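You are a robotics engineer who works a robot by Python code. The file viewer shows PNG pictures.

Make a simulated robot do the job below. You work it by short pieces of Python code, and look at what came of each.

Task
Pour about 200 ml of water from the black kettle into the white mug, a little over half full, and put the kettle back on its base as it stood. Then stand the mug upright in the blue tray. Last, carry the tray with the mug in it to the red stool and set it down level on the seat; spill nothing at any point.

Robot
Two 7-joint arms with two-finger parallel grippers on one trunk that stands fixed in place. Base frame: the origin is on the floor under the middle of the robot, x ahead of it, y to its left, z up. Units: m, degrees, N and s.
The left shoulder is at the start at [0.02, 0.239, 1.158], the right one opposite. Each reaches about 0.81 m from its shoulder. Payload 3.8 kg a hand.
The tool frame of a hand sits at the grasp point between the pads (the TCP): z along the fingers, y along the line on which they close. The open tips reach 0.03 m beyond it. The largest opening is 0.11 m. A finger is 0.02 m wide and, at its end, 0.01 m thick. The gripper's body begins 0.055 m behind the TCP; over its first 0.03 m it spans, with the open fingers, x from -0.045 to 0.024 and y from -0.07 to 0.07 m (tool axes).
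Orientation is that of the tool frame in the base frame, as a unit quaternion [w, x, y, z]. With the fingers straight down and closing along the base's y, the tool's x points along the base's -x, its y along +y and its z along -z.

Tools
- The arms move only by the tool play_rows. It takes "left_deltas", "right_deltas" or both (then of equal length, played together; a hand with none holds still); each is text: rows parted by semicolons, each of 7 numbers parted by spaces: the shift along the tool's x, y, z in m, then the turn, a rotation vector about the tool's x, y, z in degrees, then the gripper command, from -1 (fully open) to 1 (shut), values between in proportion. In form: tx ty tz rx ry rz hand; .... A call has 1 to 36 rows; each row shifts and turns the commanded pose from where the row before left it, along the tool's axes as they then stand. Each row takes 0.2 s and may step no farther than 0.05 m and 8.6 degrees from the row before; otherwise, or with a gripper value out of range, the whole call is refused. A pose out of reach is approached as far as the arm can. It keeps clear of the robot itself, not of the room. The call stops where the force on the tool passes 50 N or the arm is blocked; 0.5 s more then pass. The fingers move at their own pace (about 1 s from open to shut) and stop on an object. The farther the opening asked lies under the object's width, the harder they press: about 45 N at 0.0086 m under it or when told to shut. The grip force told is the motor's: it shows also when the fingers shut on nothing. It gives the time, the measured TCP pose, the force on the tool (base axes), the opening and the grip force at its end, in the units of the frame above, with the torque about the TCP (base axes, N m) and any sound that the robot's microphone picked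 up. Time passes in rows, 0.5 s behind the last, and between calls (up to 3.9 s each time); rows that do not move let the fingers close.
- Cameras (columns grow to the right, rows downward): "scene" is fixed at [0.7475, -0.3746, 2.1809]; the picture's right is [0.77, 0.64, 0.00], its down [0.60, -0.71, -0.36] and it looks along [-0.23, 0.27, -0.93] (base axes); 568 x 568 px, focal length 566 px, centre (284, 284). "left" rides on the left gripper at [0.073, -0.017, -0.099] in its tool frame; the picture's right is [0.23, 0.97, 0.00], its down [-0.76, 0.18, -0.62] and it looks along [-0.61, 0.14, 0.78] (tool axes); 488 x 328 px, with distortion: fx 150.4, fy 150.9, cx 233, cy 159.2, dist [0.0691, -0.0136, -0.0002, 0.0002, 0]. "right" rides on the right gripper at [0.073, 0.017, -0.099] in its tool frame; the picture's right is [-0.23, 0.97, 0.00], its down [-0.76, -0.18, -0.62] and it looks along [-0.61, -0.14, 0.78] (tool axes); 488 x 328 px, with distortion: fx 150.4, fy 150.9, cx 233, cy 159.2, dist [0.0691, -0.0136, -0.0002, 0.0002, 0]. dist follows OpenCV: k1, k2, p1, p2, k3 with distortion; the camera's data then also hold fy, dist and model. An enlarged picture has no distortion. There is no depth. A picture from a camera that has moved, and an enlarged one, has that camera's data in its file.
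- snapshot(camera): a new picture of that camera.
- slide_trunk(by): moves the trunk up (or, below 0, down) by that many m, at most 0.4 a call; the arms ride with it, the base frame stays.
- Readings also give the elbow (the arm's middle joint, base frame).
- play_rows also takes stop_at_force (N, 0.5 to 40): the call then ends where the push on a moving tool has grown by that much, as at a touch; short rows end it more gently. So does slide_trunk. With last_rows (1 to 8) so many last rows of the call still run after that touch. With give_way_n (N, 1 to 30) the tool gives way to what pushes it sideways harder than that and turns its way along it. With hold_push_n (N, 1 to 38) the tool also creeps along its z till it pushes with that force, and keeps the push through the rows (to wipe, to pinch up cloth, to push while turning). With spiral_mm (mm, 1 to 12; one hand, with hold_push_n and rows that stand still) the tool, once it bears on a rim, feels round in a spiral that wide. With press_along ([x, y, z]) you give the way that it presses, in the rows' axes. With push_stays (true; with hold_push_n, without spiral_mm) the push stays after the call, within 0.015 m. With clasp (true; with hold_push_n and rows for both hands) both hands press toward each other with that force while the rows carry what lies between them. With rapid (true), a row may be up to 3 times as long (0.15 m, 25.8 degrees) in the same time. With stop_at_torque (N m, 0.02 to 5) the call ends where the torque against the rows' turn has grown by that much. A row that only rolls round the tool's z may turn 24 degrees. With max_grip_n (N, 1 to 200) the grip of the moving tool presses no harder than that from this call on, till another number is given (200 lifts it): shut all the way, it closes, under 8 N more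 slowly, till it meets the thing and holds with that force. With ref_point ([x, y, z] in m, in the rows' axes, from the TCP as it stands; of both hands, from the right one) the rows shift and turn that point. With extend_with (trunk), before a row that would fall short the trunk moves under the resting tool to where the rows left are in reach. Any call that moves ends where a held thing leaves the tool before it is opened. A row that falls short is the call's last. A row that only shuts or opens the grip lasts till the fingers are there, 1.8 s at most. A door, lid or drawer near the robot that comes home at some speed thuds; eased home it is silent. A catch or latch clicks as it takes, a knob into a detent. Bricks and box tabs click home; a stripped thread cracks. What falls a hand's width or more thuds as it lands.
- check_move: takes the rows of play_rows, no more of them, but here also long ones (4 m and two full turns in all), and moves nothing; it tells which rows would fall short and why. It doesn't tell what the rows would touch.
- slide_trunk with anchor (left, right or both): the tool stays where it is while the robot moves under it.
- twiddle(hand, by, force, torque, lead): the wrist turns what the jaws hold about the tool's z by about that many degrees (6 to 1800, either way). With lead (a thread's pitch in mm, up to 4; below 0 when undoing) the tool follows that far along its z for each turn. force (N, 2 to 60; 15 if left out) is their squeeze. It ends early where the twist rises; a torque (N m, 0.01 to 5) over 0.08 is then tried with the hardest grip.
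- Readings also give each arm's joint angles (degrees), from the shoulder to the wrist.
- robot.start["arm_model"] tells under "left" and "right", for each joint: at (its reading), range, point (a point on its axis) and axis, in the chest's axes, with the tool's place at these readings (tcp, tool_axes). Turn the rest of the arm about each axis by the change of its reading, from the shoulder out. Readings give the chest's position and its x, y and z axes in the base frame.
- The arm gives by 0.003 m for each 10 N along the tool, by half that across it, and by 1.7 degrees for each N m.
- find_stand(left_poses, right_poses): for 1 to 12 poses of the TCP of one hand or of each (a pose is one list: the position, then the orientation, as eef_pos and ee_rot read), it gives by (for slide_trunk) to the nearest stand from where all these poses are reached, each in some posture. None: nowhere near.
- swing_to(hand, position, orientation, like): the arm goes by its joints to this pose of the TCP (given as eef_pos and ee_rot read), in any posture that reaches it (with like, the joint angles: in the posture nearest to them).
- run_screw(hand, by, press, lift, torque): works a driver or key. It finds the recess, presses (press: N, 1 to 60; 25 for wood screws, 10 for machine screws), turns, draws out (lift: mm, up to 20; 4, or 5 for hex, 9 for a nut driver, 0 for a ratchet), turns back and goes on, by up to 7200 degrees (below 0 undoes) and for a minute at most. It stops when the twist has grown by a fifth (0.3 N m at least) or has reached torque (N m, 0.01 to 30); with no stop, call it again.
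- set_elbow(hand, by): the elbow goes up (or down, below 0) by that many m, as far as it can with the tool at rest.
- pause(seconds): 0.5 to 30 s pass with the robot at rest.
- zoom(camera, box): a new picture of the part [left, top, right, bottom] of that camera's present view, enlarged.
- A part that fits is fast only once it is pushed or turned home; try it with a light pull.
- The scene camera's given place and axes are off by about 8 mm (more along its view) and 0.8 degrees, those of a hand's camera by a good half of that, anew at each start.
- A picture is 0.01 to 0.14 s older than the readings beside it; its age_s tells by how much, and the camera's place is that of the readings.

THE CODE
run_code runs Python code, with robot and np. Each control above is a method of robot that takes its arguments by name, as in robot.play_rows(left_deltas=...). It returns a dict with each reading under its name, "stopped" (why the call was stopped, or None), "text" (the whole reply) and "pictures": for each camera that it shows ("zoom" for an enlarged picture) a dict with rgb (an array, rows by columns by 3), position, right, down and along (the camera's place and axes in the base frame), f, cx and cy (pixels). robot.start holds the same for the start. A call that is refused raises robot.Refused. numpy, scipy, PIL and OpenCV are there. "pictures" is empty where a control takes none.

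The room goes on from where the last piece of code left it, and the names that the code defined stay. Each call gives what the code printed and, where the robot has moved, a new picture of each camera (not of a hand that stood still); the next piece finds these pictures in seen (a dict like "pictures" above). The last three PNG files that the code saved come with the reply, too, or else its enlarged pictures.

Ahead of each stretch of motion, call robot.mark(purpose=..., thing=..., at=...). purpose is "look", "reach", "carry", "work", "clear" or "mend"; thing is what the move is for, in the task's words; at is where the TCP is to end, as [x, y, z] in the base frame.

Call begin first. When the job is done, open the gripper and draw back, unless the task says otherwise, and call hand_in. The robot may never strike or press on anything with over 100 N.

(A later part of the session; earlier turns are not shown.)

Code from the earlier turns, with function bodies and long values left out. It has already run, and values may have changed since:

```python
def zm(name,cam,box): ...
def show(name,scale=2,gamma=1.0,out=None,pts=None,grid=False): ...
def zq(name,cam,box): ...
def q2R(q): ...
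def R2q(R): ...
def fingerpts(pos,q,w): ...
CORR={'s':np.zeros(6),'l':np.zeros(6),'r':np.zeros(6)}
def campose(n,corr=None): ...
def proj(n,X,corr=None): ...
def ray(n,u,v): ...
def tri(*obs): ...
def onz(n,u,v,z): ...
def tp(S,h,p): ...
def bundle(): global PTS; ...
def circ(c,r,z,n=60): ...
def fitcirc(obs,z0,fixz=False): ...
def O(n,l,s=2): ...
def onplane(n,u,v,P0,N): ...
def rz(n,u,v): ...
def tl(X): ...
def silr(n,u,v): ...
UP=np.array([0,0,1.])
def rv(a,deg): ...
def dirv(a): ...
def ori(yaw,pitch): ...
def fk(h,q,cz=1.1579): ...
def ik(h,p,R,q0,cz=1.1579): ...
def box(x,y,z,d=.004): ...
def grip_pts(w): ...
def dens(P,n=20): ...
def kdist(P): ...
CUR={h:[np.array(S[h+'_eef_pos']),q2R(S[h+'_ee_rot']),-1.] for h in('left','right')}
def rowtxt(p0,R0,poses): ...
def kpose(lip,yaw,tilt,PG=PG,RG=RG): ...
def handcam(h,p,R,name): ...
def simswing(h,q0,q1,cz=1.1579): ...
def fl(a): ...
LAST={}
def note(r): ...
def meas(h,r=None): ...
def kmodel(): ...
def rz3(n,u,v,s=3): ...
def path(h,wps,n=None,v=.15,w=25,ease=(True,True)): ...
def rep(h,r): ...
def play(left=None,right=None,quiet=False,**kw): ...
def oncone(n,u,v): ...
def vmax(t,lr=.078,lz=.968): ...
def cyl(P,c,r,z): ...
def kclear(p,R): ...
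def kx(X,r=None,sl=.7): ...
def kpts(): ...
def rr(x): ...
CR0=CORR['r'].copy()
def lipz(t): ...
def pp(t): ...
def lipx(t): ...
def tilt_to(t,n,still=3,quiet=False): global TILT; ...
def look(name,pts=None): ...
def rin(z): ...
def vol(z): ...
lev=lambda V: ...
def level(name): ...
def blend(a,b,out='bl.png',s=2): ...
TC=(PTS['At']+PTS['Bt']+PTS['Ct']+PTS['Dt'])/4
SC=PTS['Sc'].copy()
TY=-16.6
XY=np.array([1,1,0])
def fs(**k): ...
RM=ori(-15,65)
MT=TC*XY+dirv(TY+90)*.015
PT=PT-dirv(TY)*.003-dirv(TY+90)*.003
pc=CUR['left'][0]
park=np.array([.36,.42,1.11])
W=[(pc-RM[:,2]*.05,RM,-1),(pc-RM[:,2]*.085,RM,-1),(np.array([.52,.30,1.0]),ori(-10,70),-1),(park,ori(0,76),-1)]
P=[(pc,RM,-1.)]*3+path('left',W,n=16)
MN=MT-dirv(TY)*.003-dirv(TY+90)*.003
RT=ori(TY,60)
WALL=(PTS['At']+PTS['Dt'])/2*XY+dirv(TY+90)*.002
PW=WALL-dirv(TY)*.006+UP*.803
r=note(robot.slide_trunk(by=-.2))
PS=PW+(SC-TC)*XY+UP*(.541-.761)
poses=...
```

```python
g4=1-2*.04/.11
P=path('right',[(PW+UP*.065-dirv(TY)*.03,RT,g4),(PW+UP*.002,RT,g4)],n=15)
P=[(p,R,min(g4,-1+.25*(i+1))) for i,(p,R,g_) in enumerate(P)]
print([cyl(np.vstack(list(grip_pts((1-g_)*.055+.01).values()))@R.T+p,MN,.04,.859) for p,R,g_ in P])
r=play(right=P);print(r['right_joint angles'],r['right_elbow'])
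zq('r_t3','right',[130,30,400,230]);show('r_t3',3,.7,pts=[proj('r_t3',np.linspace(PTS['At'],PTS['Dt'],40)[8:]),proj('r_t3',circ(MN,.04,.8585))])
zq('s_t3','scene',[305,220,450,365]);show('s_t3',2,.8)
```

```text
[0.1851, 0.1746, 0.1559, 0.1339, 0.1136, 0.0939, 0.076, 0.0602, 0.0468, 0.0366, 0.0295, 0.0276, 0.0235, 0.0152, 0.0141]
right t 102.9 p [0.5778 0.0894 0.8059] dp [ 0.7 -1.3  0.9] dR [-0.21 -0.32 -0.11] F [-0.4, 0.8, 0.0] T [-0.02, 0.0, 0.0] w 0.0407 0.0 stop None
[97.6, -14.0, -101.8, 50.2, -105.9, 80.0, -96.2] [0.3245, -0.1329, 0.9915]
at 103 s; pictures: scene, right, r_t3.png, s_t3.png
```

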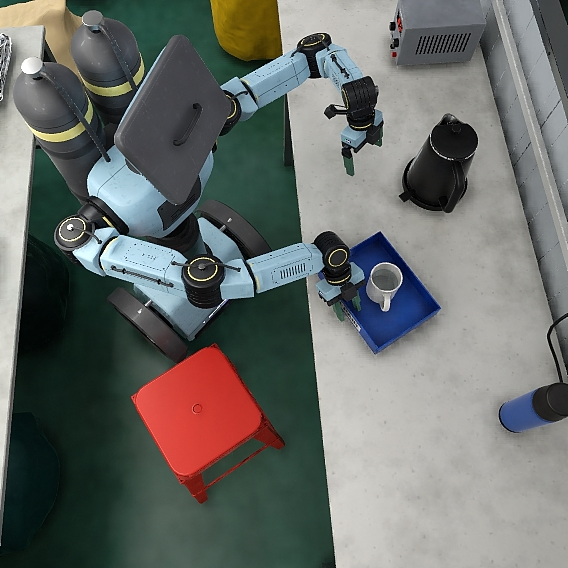

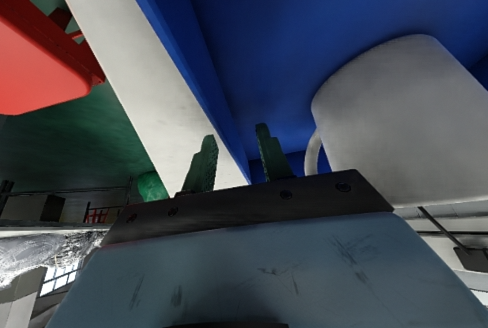

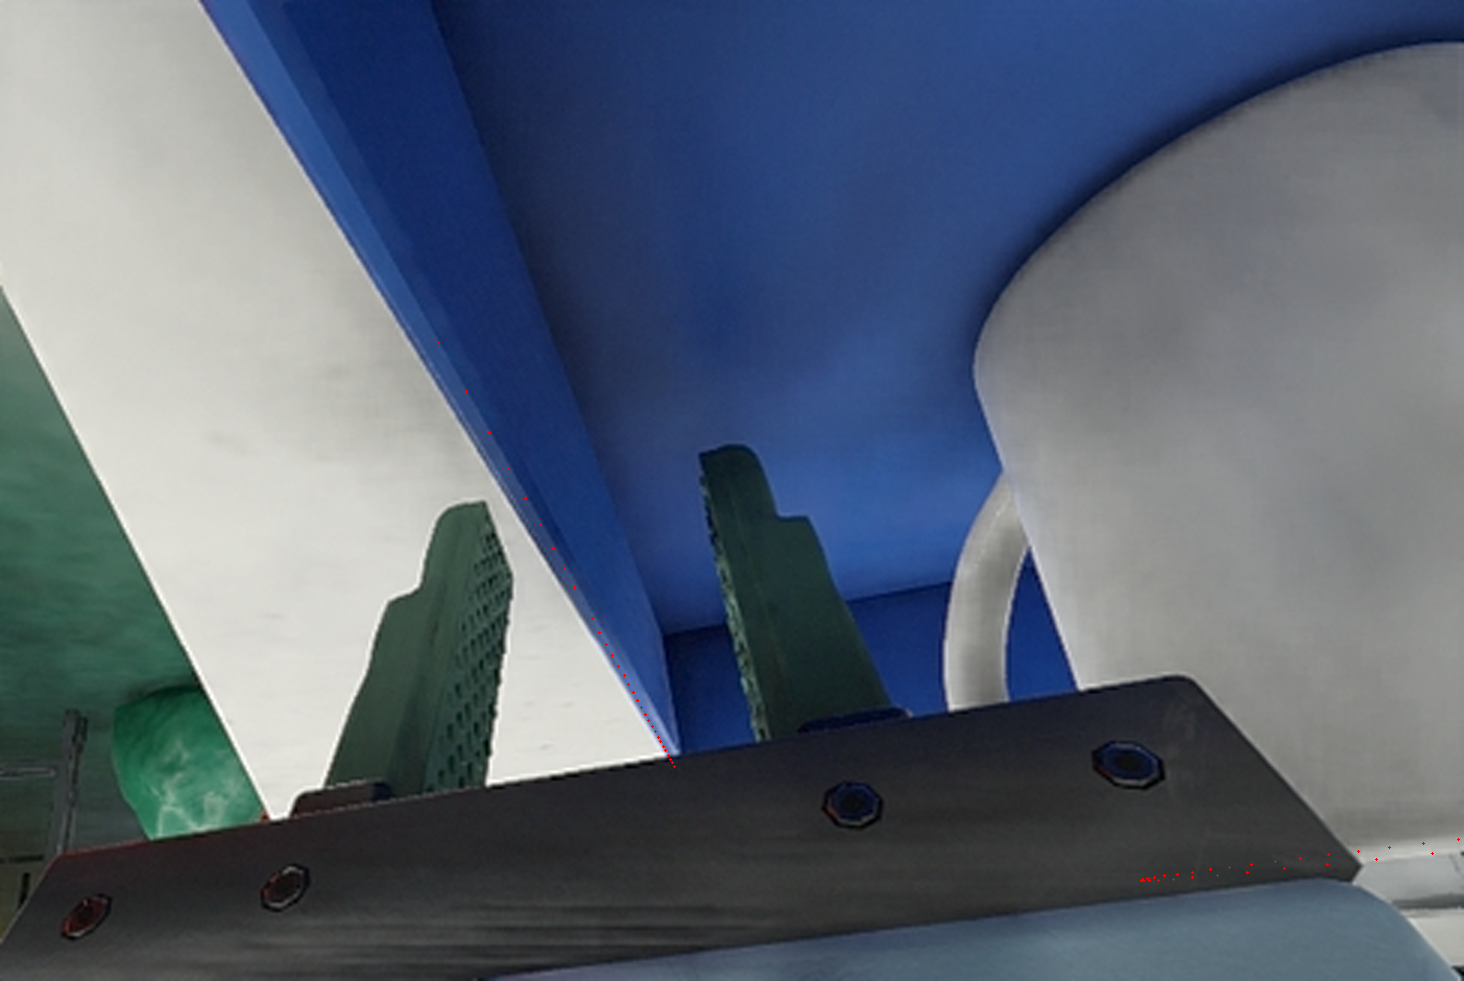

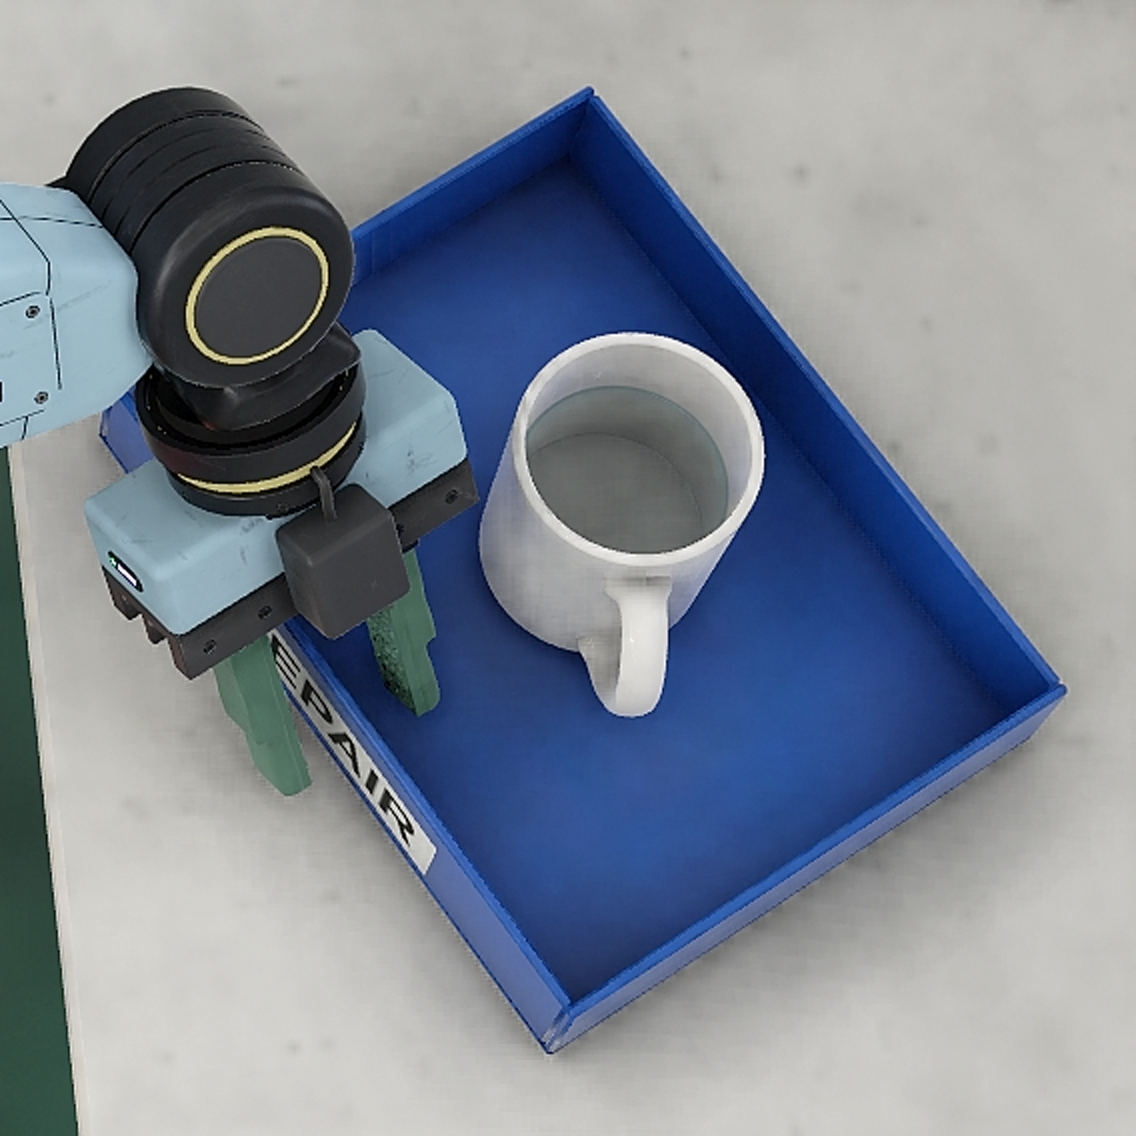

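```python
PW2=PW-UP*.001
r=play(right=[(PW2,RT,.6)]+[(PW2,RT,1.)]*4)
T0=dict(LAST);zq('r_t4','right',[130,10,488,230]);zq('s_t4','scene',[305,220,450,365])
if .001<r['right_width']<.008 and np.linalg.norm(r['right_wrist_force'])<8:
    PS=PW2+(SC-TC)*XY+UP*(.541-.761)
    robot.mark(purpose='carry',thing='blue tray',at=fl(PS))
    P=path('right',[(PW2+UP*.022,RT,1)],n=7)
    r=play(right=P+[P[-1]]*2);print(r['right_mean force'])
    zq('r_t5','right',[130,10,488,230]);blend('r_t4','r_t5',s=3)
    def tx(X):
        p,R=meas('right');p0,R0=meas('right',T0);return (X-p0)@(R@R0.T).T+p
    TP=np.array([PTS[k] for k in('At','Bt','Ct','Dt','Ab','Bb')])
    zq('s_t5','scene',[305,210,460,365]);show('s_t5',2,.8,pts=[proj('s_t5',tx(TP))])
    zq('l_t5','left',[0,60,180,200]);show('l_t5',2,.8,pts=[proj('l_t5',tx(TP))])
```

```text
right t 104.2 p [0.5774 0.0895 0.8048] dp [ 0.3 -1.2  2.8] dR [-0.21 -0.32 -0.11] F [0.2, -0.1, -0.5] T [0.04, 0.02, 0.05] w 0.0035 45.0 stop None
right t 106.2 p [0.5781 0.0894 0.8258] dp [ 1.  -1.3  1.8] dR [-0.06 -0.48 -0.31] F [-0.4, -0.9, 0.2] T [0.02, -0.01, 0.01] w 0.0089 0.1 stop None
[0.05, -0.86, 0.52]
at 107 s; pictures: scene, right, bl.png, s_t5.png, l_t5.png
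```

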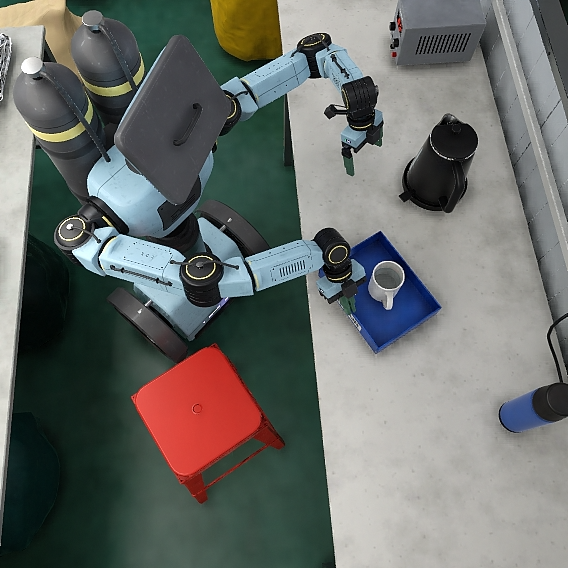

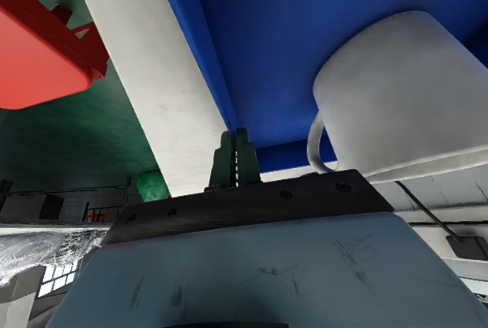

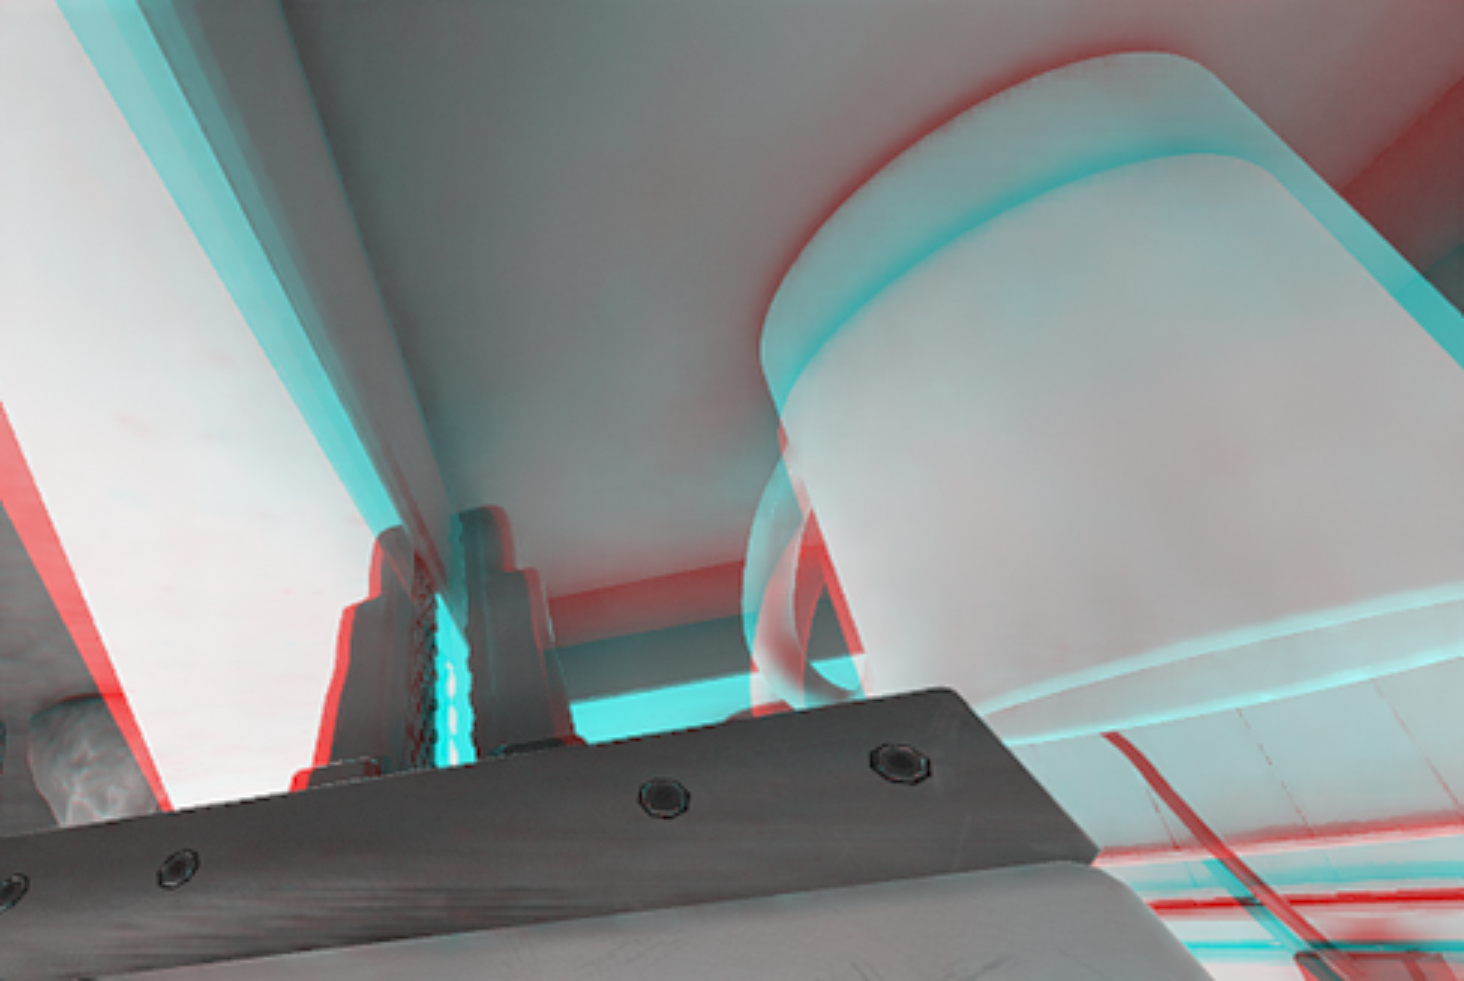

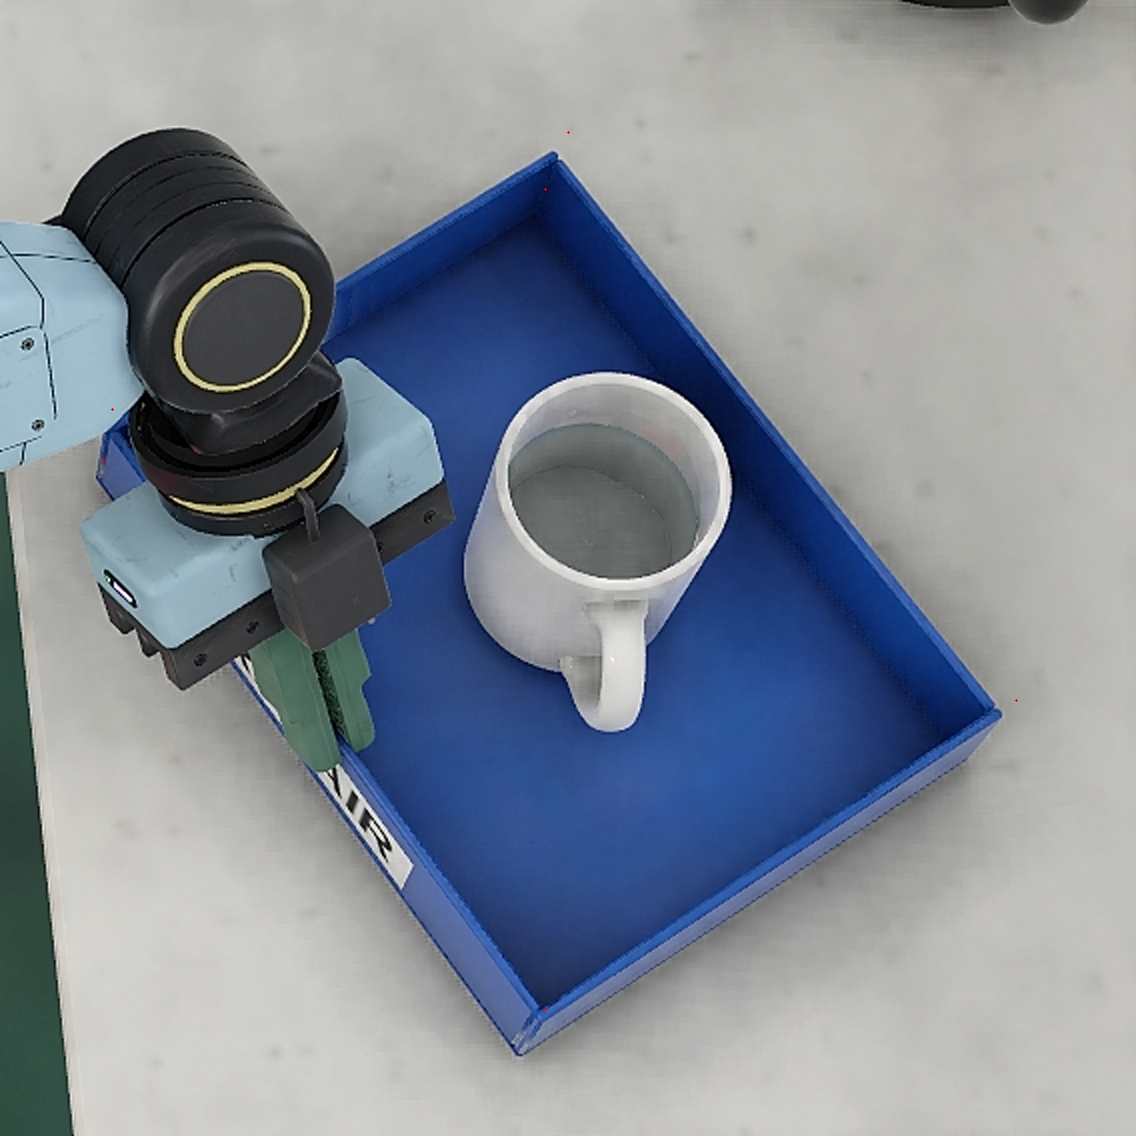

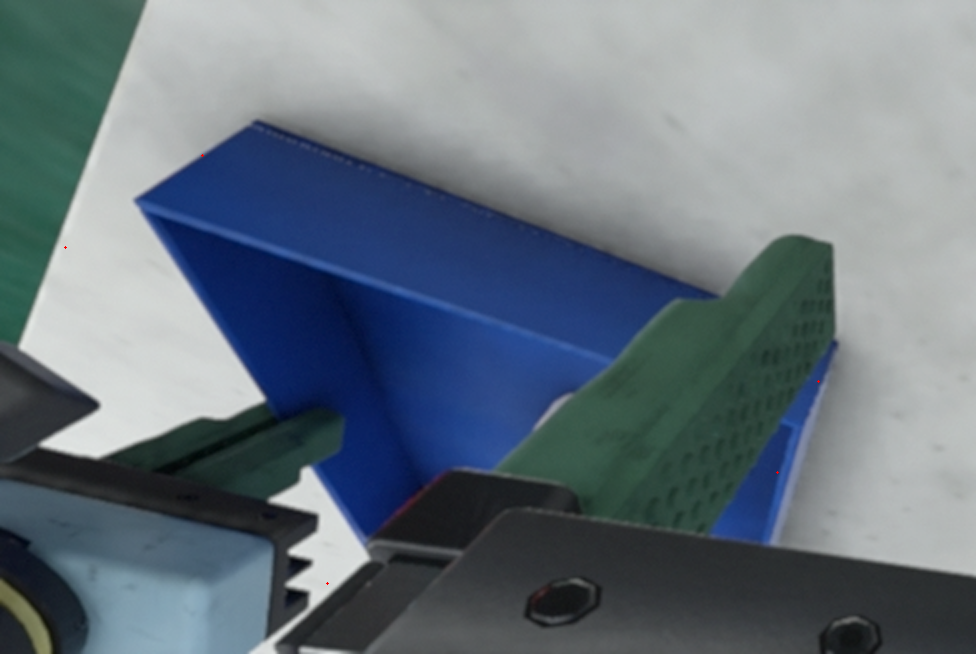

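```python
print(rowtxt(PW2,RT,P+[P[-1]]*2))
print(T0['text']);print(r['text'])
s=robot.snapshot(camera='right');print(s['text'])
zq('s_t6','scene',[305,220,450,365]);show('s_t6',2,.8);blend('s_t4','s_t6')
zq('r_t6','right',[130,10,488,230]);show('r_t6',3,.7)
```

```text
-0.00047 0.00000 -0.00082 0.0000 0.0000 0.0000 1.0000; -0.00183 0.00000 -0.00316 0.0000 0.0000 0.0000 1.0000; -0.00214 0.00000 -0.00370 0.0000 0.0000 0.0000 1.0000; -0.00214 0.00000 -0.00370 0.0000 0.0000 0.0000 1.0000; -0.00214 0.00000 -0.00370 0.0000 0.0000 0.0000 1.0000; -0.00183 0.00000 -0.00316 0.0000 0.0000 0.0000 1.0000; -0.00047 0.00000 -0.00082 0.0000 0.0000 0.0000 1.0000; 0.00000 0.00000 0.00000 0.0000 0.0000 0.0000 1.0000; 0.00000 0.00000 0.00000 0.0000 0.0000 0.0000 1.0000
clock: 104.2
left_eef_pos: [0.3615, 0.4199, 0.9102]
left_ee_rot: [0.124, 0.0, 0.992, -0.002]
left_wrist_force: [-0.6, 0.1, -0.3]
left_mean force: [-0.11, -0.29, 0.39]
left_ft_torque: [-0.01, 0.01, 0.01]
left_width: 0.1098
left_grip_force: 0.0
left_joint angles: [63.2, 81.3, -33.8, 117.8, 92.3, -106.2, 33.9]
left_elbow: [0.0901, 0.5557, 0.9515]
right_eef_pos: [0.5774, 0.0895, 0.8048]
right_ee_rot: [0.259, 0.14, 0.955, -0.039]
right_wrist_force: [0.2, -0.1, -0.5]
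right_mean force: [0.31, -0.37, 0.37]
right_ft_torque: [0.04, 0.02, 0.05]
right_width: 0.0035
right_grip_force: 45.0
right_joint angles: [97.4, -13.9, -102.0, 50.4, -106.1, 79.7, -96.1]
right_elbow: [0.3229, -0.1306, 0.9908]
right joints allow a turn about the tool's z of: [280.0, -70.0]
trunk travel left (down, up): [-0.054, 0.516]
chest position: [-0.0008, 0.0002, 0.9567]
chest axes: [[1.0, 0.0, 0.0], [0.0, 1.0, 0.0001], [0.0, -0.0001, 1.0]]
clock: 106.2
left_eef_pos: [0.3599, 0.4194, 0.9098]
left_ee_rot: [0.124, 0.0, 0.992, -0.002]
left_wrist_force: [0.3, -0.6, 0.2]
left_mean force: [0.24, -0.21, -0.12]
left_ft_torque: [0.02, 0.0, 0.0]
left_width: 0.1098
left_grip_force: 0.1
left_joint angles: [63.2, 81.3, -33.8, 117.8, 92.3, -106.2, 33.9]
left_elbow: [0.0901, 0.5557, 0.9515]
right_eef_pos: [0.5781, 0.0894, 0.8258]
right_ee_rot: [0.26, 0.142, 0.954, -0.038]
right_wrist_force: [-0.4, -0.9, 0.2]
right_mean force: [0.05, -0.86, 0.52]
right_ft_torque: [0.02, -0.01, 0.01]
right_width: 0.0089
right_grip_force: 0.1
right_joint angles: [99.4, -13.8, -100.7, 50.2, -104.8, 81.1, -97.1]
right_elbow: [0.3208, -0.1334, 1.0014]
right joints allow a turn about the tool's z of: [280.0, -70.0]
trunk travel left (down, up): [-0.054, 0.516]
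chest position: [-0.0008, 0.0001, 0.9567]
chest axes: [[1.0, 0.0, 0.0], [0.0, 1.0, 0.0001], [0.0, -0.0001, 1.0]]
taken
at 107 s; pictures: s_t6.png, bl.png, r_t6.png
```

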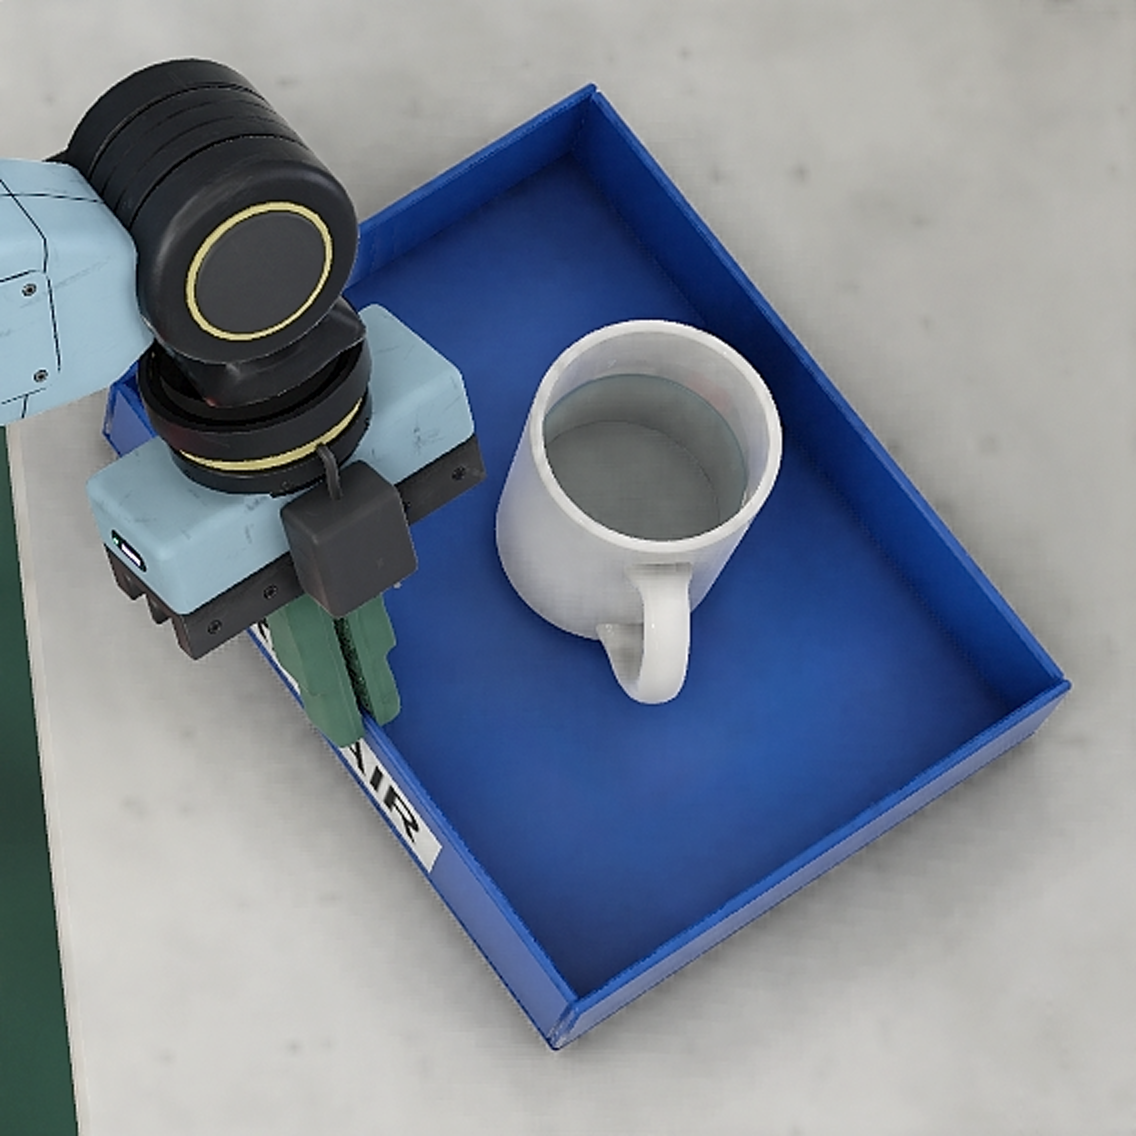

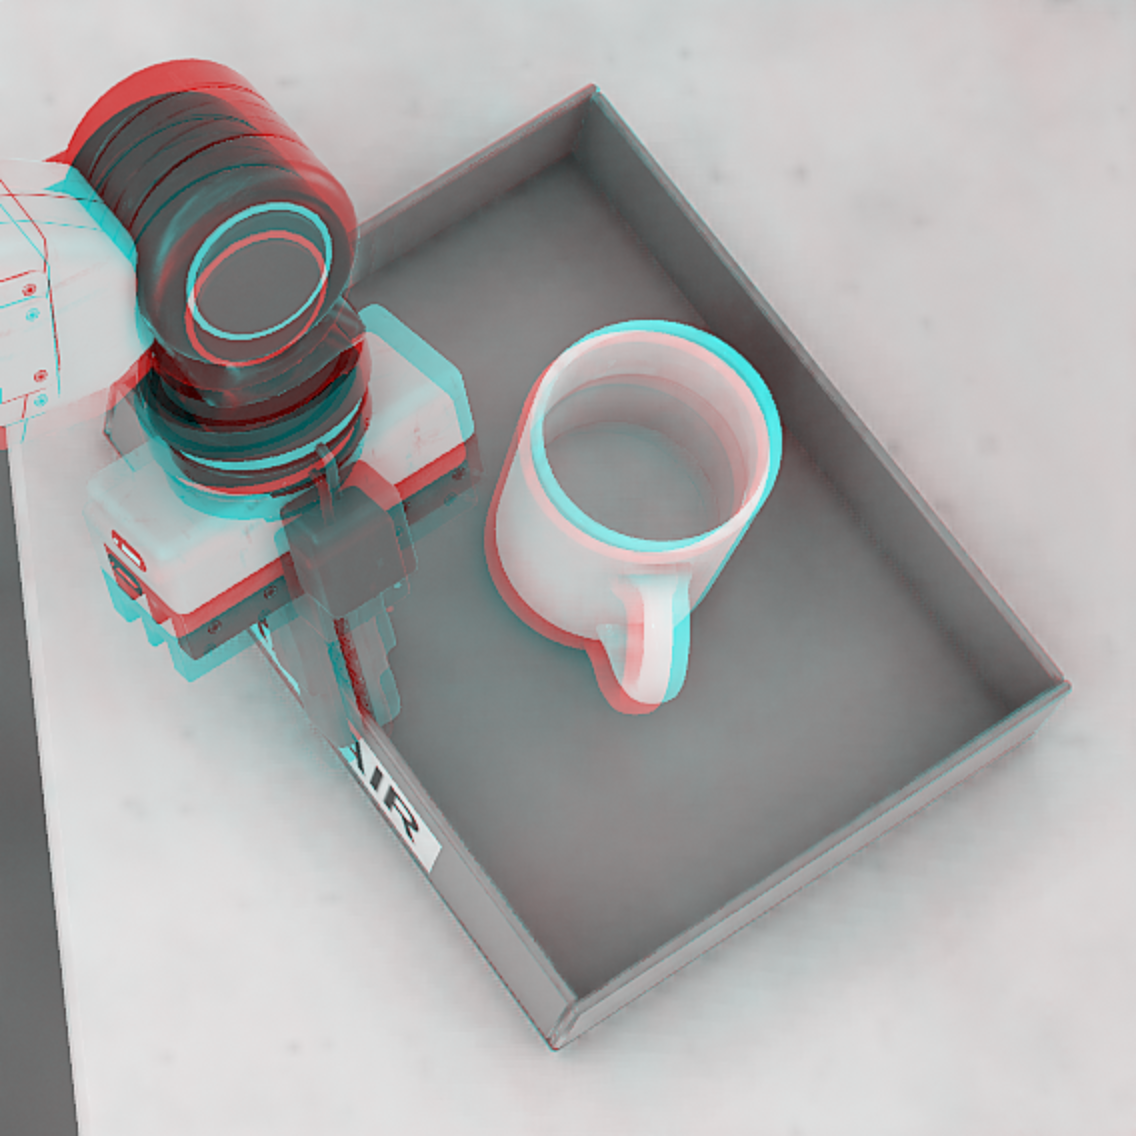

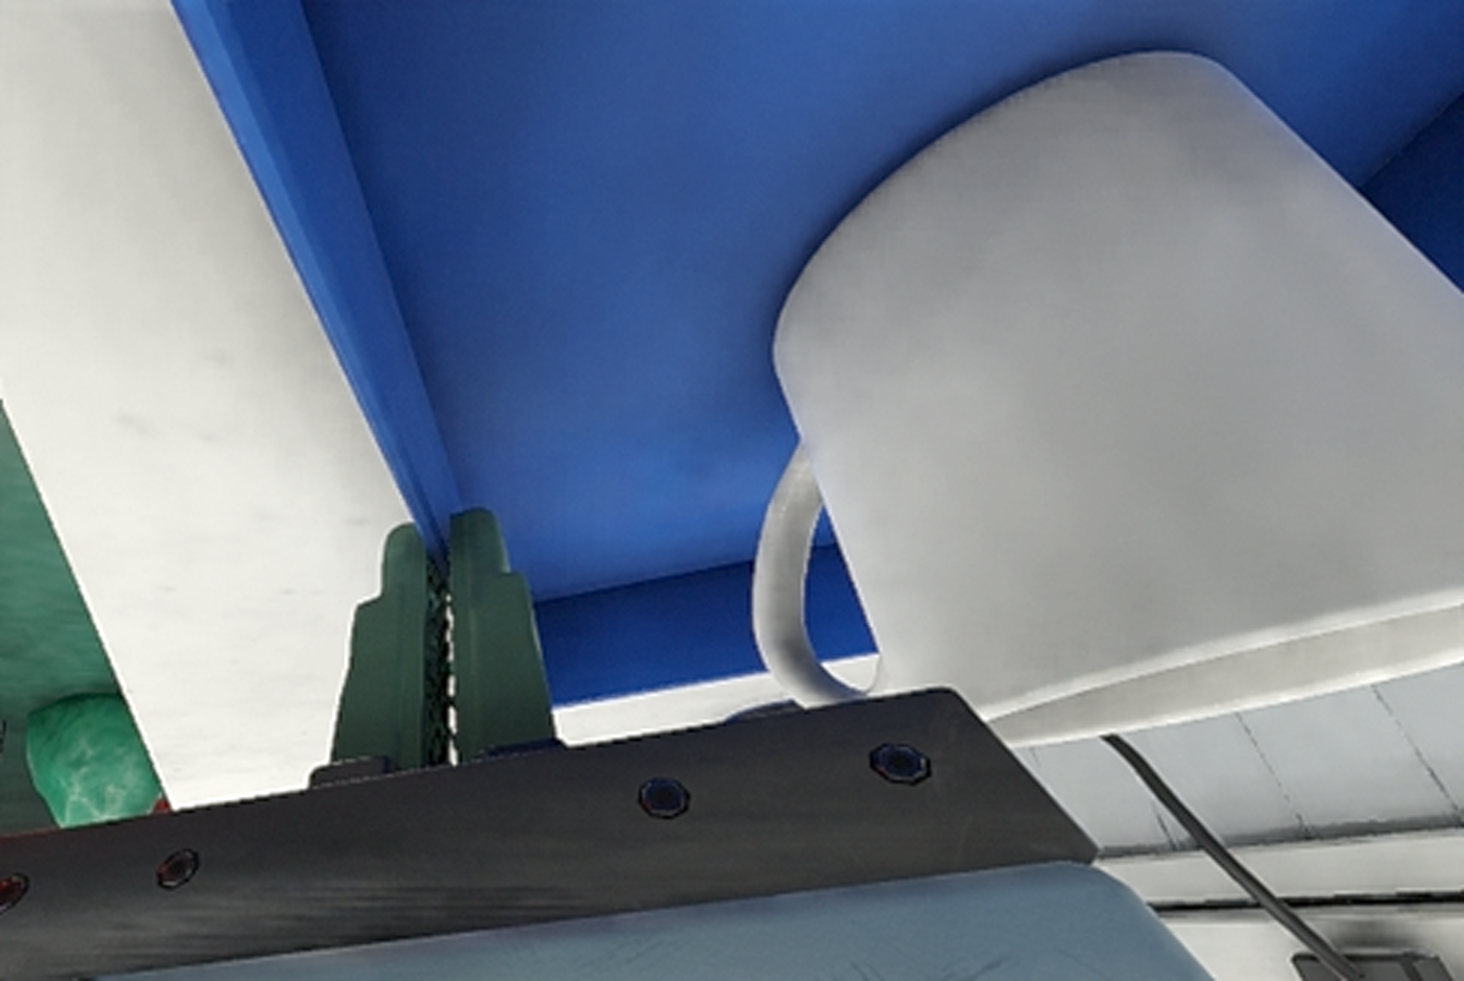

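```python
PW3=PW2-UP*.002
robot.mark(purpose='mend',thing='blue tray',at=fl(PW3))
g2=1-2*.022/.11;CUR['right'][2]=g2
P=[(CUR['right'][0],RT,g2)]*2+path('right',[(PW3,RT,g2)],n=4)+[(PW3,RT,1.)]*4
r=play(right=P,max_grip_n=200)
T0=dict(LAST);zq('r_t4','right',[130,10,488,230]);zq('s_t4','scene',[305,220,450,365])
if .001<r['right_width']<.006 and r['right_grip_force']>40 and np.linalg.norm(r['right_wrist_force'])<8:
    P=path('right',[(PW3+UP*.009,RT,1)],n=5)
    r=play(right=P+[P[-1]]*7);print(r['right_mean force'])
    zq('r_t5','right',[130,10,488,230]);blend('r_t4','r_t5',s=3)
    zq('l_t5','left',[0,60,180,200]);show('l_t5',2,.8,pts=[proj('l_t5',tx(TP))])
```

```text
right t 110.2 p [0.5779 0.0899 0.8031] dp [ 0.8 -0.8  3.1] dR [-0.04 -0.45  0.06] F [1.1, 0.4, 1.0] T [-0.02, 0.05, 0.03] w 0.0034 44.7 stop None
right t 112.6 p [0.5775 0.0891 0.8087] dp [ 0.4 -1.6 -0.3] dR [-1.36  0.08 -0.08] F [-0.3, -0.4, -7.0] T [-0.75, 0.25, -0.02] w 0.0034 45.3 stop None
[0.0, -0.04, -7.06]
at 113 s; pictures: scene, right, bl.png, l_t5.png
```

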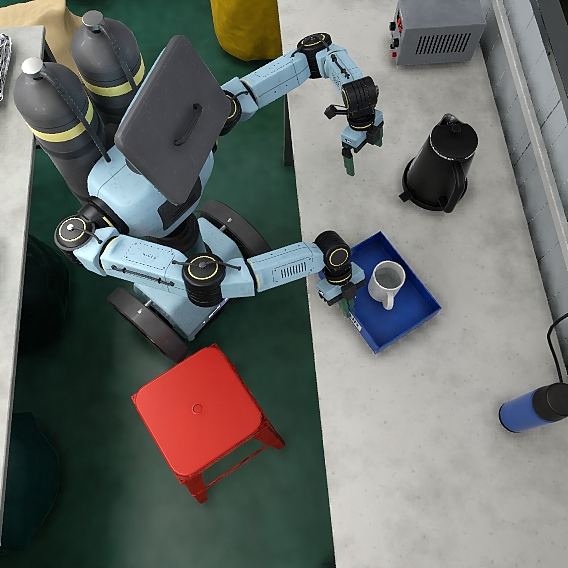

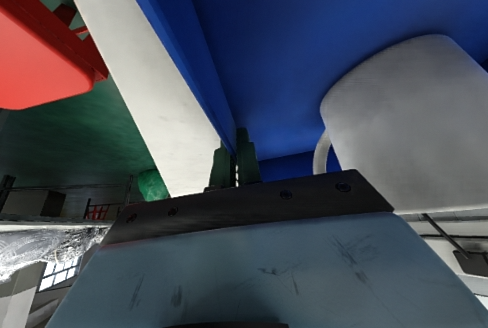

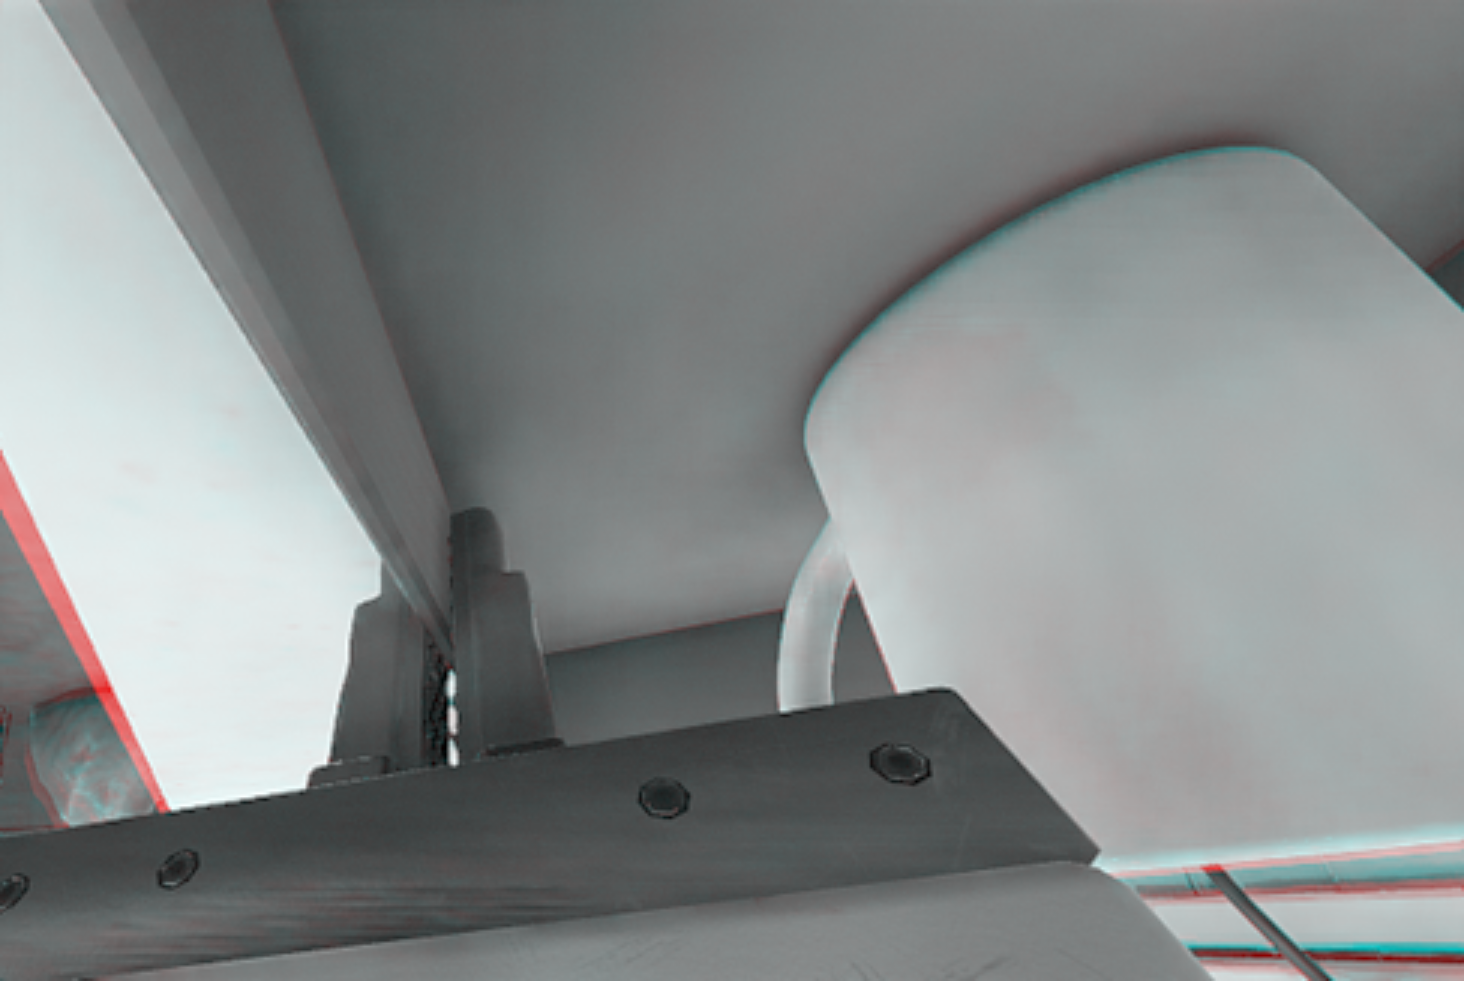

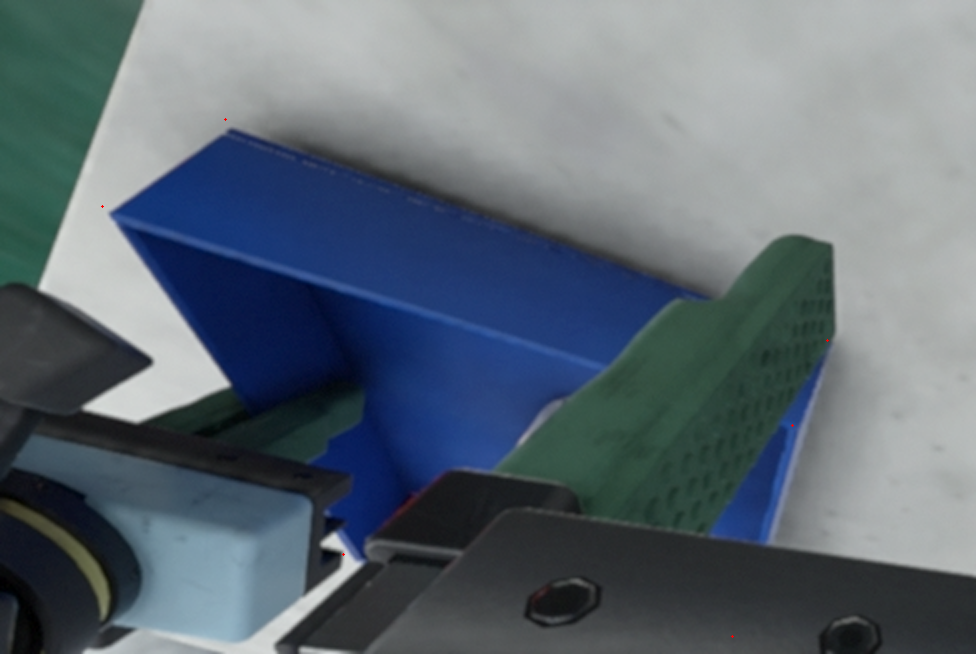

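```python
PS=PW3+(SC-TC)*XY+UP*(.541-.761)
robot.mark(purpose='carry',thing='blue tray',at=fl(PS))
P=path('right',[(PW3+UP*.026,RT,1)],n=6)
r=play(right=P+[P[-1]]*6);print(r['right_mean force'])
zq('r_t5','right',[130,10,488,230]);blend('r_t4','r_t5',s=2)
# carry path and its clearance from the table edge
E0=onz('scene0',292,150,.761);E1=onz('scene0',335,565,.761);en=np.cross(E1-E0,UP);en/=np.linalg.norm(en);print(en)
TB=np.array([PTS[k]*XY+UP*.761 for k in('At','Bt','Ct','Dt')])
D=(PS-PW3)*XY
WC=[(PW3+D*.25+UP*.032,RT,1),(PW3+D*.68+UP*.022,RT,1),(PW3+D*.93-UP*.07,RT,1),(PS+UP*.07,RT,1),(PS+UP*.025,RT,1)]
q=np.array(LAST['right_joint angles'])
PC=path('right',WC,n=36)
for p,R,_ in PC[::2]:
    B=TB+(p-PW3);q,e=ik('right',p,R,q,.9567);print(p,'off table',round(((B-E0)@en).min(),3),'z',round(B[0,2],3),q.round(0),round(e,1),fk('right',q,.9567)[2][3].round(2))
print(robot.check_move(right_deltas=rowtxt(*CUR['right'][:2],PC))['text'])
print('other bench',[onz('scene0',u,v,.76) for u,v in((44,28),(20,290),(0,520))])
```

```text
right t 115.7 p [0.5764 0.0882 0.8282] dp [-0.7 -2.5  2.2] dR [-0.32 -0.3  -0.14] F [0.1, -0.3, -6.5] T [-0.69, 0.26, -0.03] w 0.0039 45.2 stop None
[0.03, 0.01, -7.0]
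[-0.7061 -0.7081  0.    ]
[0.5769 0.0902 0.826 ] off table -0.33 z 0.787 [ 100.  -14. -101.   50. -104.   81.  -98.] 0.0 [ 0.32 -0.13  1.  ]
[0.5741 0.0827 0.8266] off table -0.323 z 0.788 [ 100.  -12. -101.   53. -104.   82.  -96.] 0.0 [ 0.33 -0.14  1.  ]
[0.5665 0.0632 0.8281] off table -0.304 z 0.789 [ 101.   -7. -101.   62. -105.   82.  -93.] 0.0 [ 0.33 -0.17  1.01]
[0.5542 0.0313 0.83  ] off table -0.272 z 0.791 [ 102.    0. -101.   73. -105.   83.  -89.] 0.0 [ 0.34 -0.21  1.02]
[ 0.5381 -0.0106  0.8317] off table -0.231 z 0.793 [ 104.    9. -101.   84. -106.   84.  -86.] 0.0 [ 0.34 -0.26  1.03]
[ 0.5199 -0.0579  0.8319] off table -0.185 z 0.793 [ 105.   18. -102.   96. -106.   84.  -84.] 0.0 [ 0.33 -0.31  1.03]
[ 0.501  -0.1069  0.8311] off table -0.137 z 0.792 [ 106.   27. -103.  105. -108.   84.  -83.] 0.0 [ 0.31 -0.36  1.03]
[ 0.4821 -0.1561  0.8293] off table -0.089 z 0.79 [ 107.   36. -104.  114. -109.   83.  -84.] 0.0 [ 0.29 -0.41  1.03]
[ 0.4635 -0.2042  0.8266] off table -0.042 z 0.788 [ 108.   46. -105.  121. -110.   83.  -87.] 0.0 [ 0.26 -0.45  1.03]
[ 0.4459 -0.25    0.823 ] off table 0.003 z 0.784 [ 109.   55. -106.  126. -112.   82.  -91.] 0.0 [ 0.22 -0.49  1.02]
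[ 0.4289 -0.294   0.8124] off table 0.047 z 0.773 [ 109.   65. -108.  129. -114.   80.  -96.] 0.0 [ 0.18 -0.52  1.  ]
[ 0.4121 -0.3377  0.7846] off table 0.089 z 0.746 [ 107.   74. -111.  131. -119.   76. -102.] 0.0 [ 0.13 -0.54  0.98]
[ 0.3976 -0.3754  0.7482] off table 0.126 z 0.709 [ 104.   82. -114.  131. -125.   70. -106.] 0.0 [ 0.09 -0.55  0.96]
[ 0.3866 -0.4039  0.7101] off table 0.154 z 0.671 [ 100.   86. -118.  129. -130.   64. -108.] 0.0 [ 0.07 -0.56  0.95]
[ 0.3789 -0.4238  0.6681] off table 0.174 z 0.629 [  96.   87. -122.  126. -136.   57. -107.] 0.0 [ 0.06 -0.56  0.95]
[ 0.378  -0.4263  0.6348] off table 0.176 z 0.596 [  92.   84. -124.  123. -142.   52. -102.] 0.0 [ 0.08 -0.56  0.94]
[ 0.378  -0.4263  0.6138] off table 0.176 z 0.575 [  89.   82. -125.  121. -146.   50.  -98.] 0.0 [ 0.09 -0.55  0.94]
[ 0.378  -0.4263  0.6055] off table 0.176 z 0.567 [  88.   81. -126.  120. -147.   49.  -97.] 0.0 [ 0.09 -0.55  0.94]
every row is in reach
other bench [array([-0.7467,  0.2169,  0.76  ]), array([-0.1127, -0.4179,  0.76  ]), array([ 0.286 , -0.8137,  0.76  ])]
at 116 s; pictures: scene, right, bl.png
```

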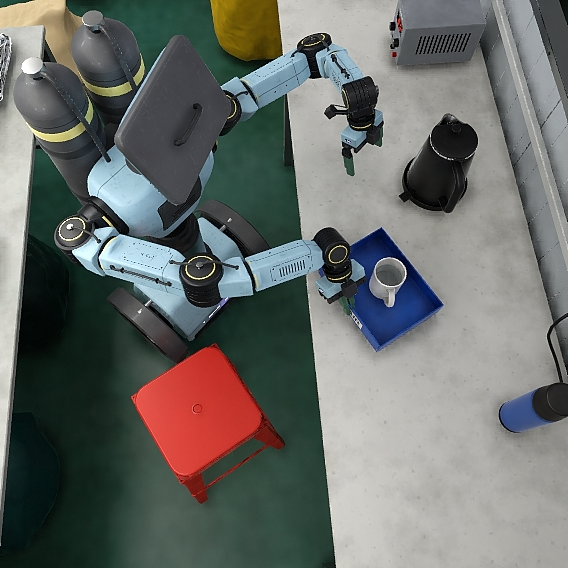

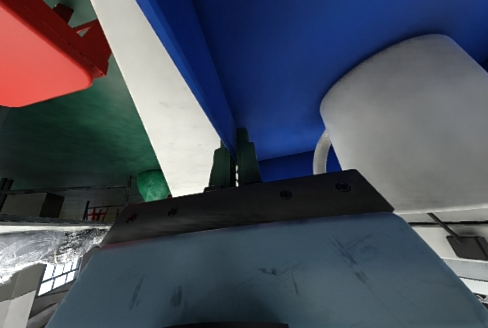

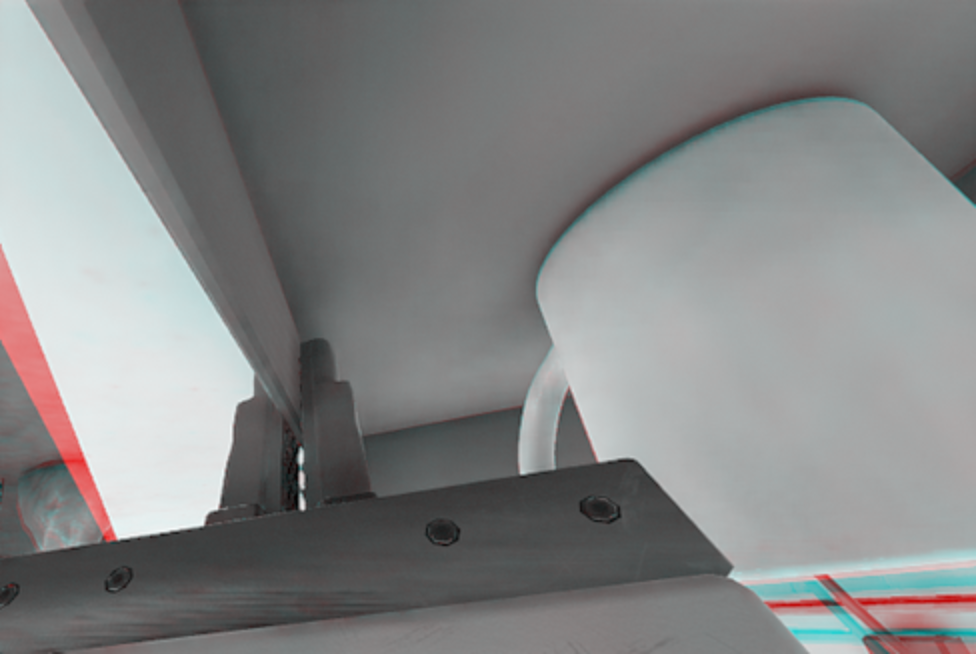

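```python
zq('s_b2','scene',[0,250,190,440]);show('s_b2',1,.8,pts=[proj('s_b2',circ([.07,-.56],.07,.87))])
for z in (.7,.76,.82,.9):
    a=[onz('scene0',u,v,z) for u,v in((44,28),(20,290),(0,520))];b=[onz('right0',u/2,v/2,z) for u,v in((3,425),(50,535),(97,635))]
    print(z,[round(p[0]+p[1],3) for p in a],[round(p[0]+p[1],3) for p in b])
```

```text
0.7 [np.float64(-0.569), np.float64(-0.569), np.float64(-0.566)] [np.float64(-0.555), np.float64(-0.587), np.float64(-0.621)]
0.76 [np.float64(-0.53), np.float64(-0.531), np.float64(-0.528)] [np.float64(-0.444), np.float64(-0.472), np.float64(-0.502)]
0.82 [np.float64(-0.491), np.float64(-0.492), np.float64(-0.489)] [np.float64(-0.333), np.float64(-0.357), np.float64(-0.383)]
0.9 [np.float64(-0.439), np.float64(-0.44), np.float64(-0.437)] [np.float64(-0.185), np.float64(-0.204), np.float64(-0.225)]
at 116 s; pictures: s_b2.png
```

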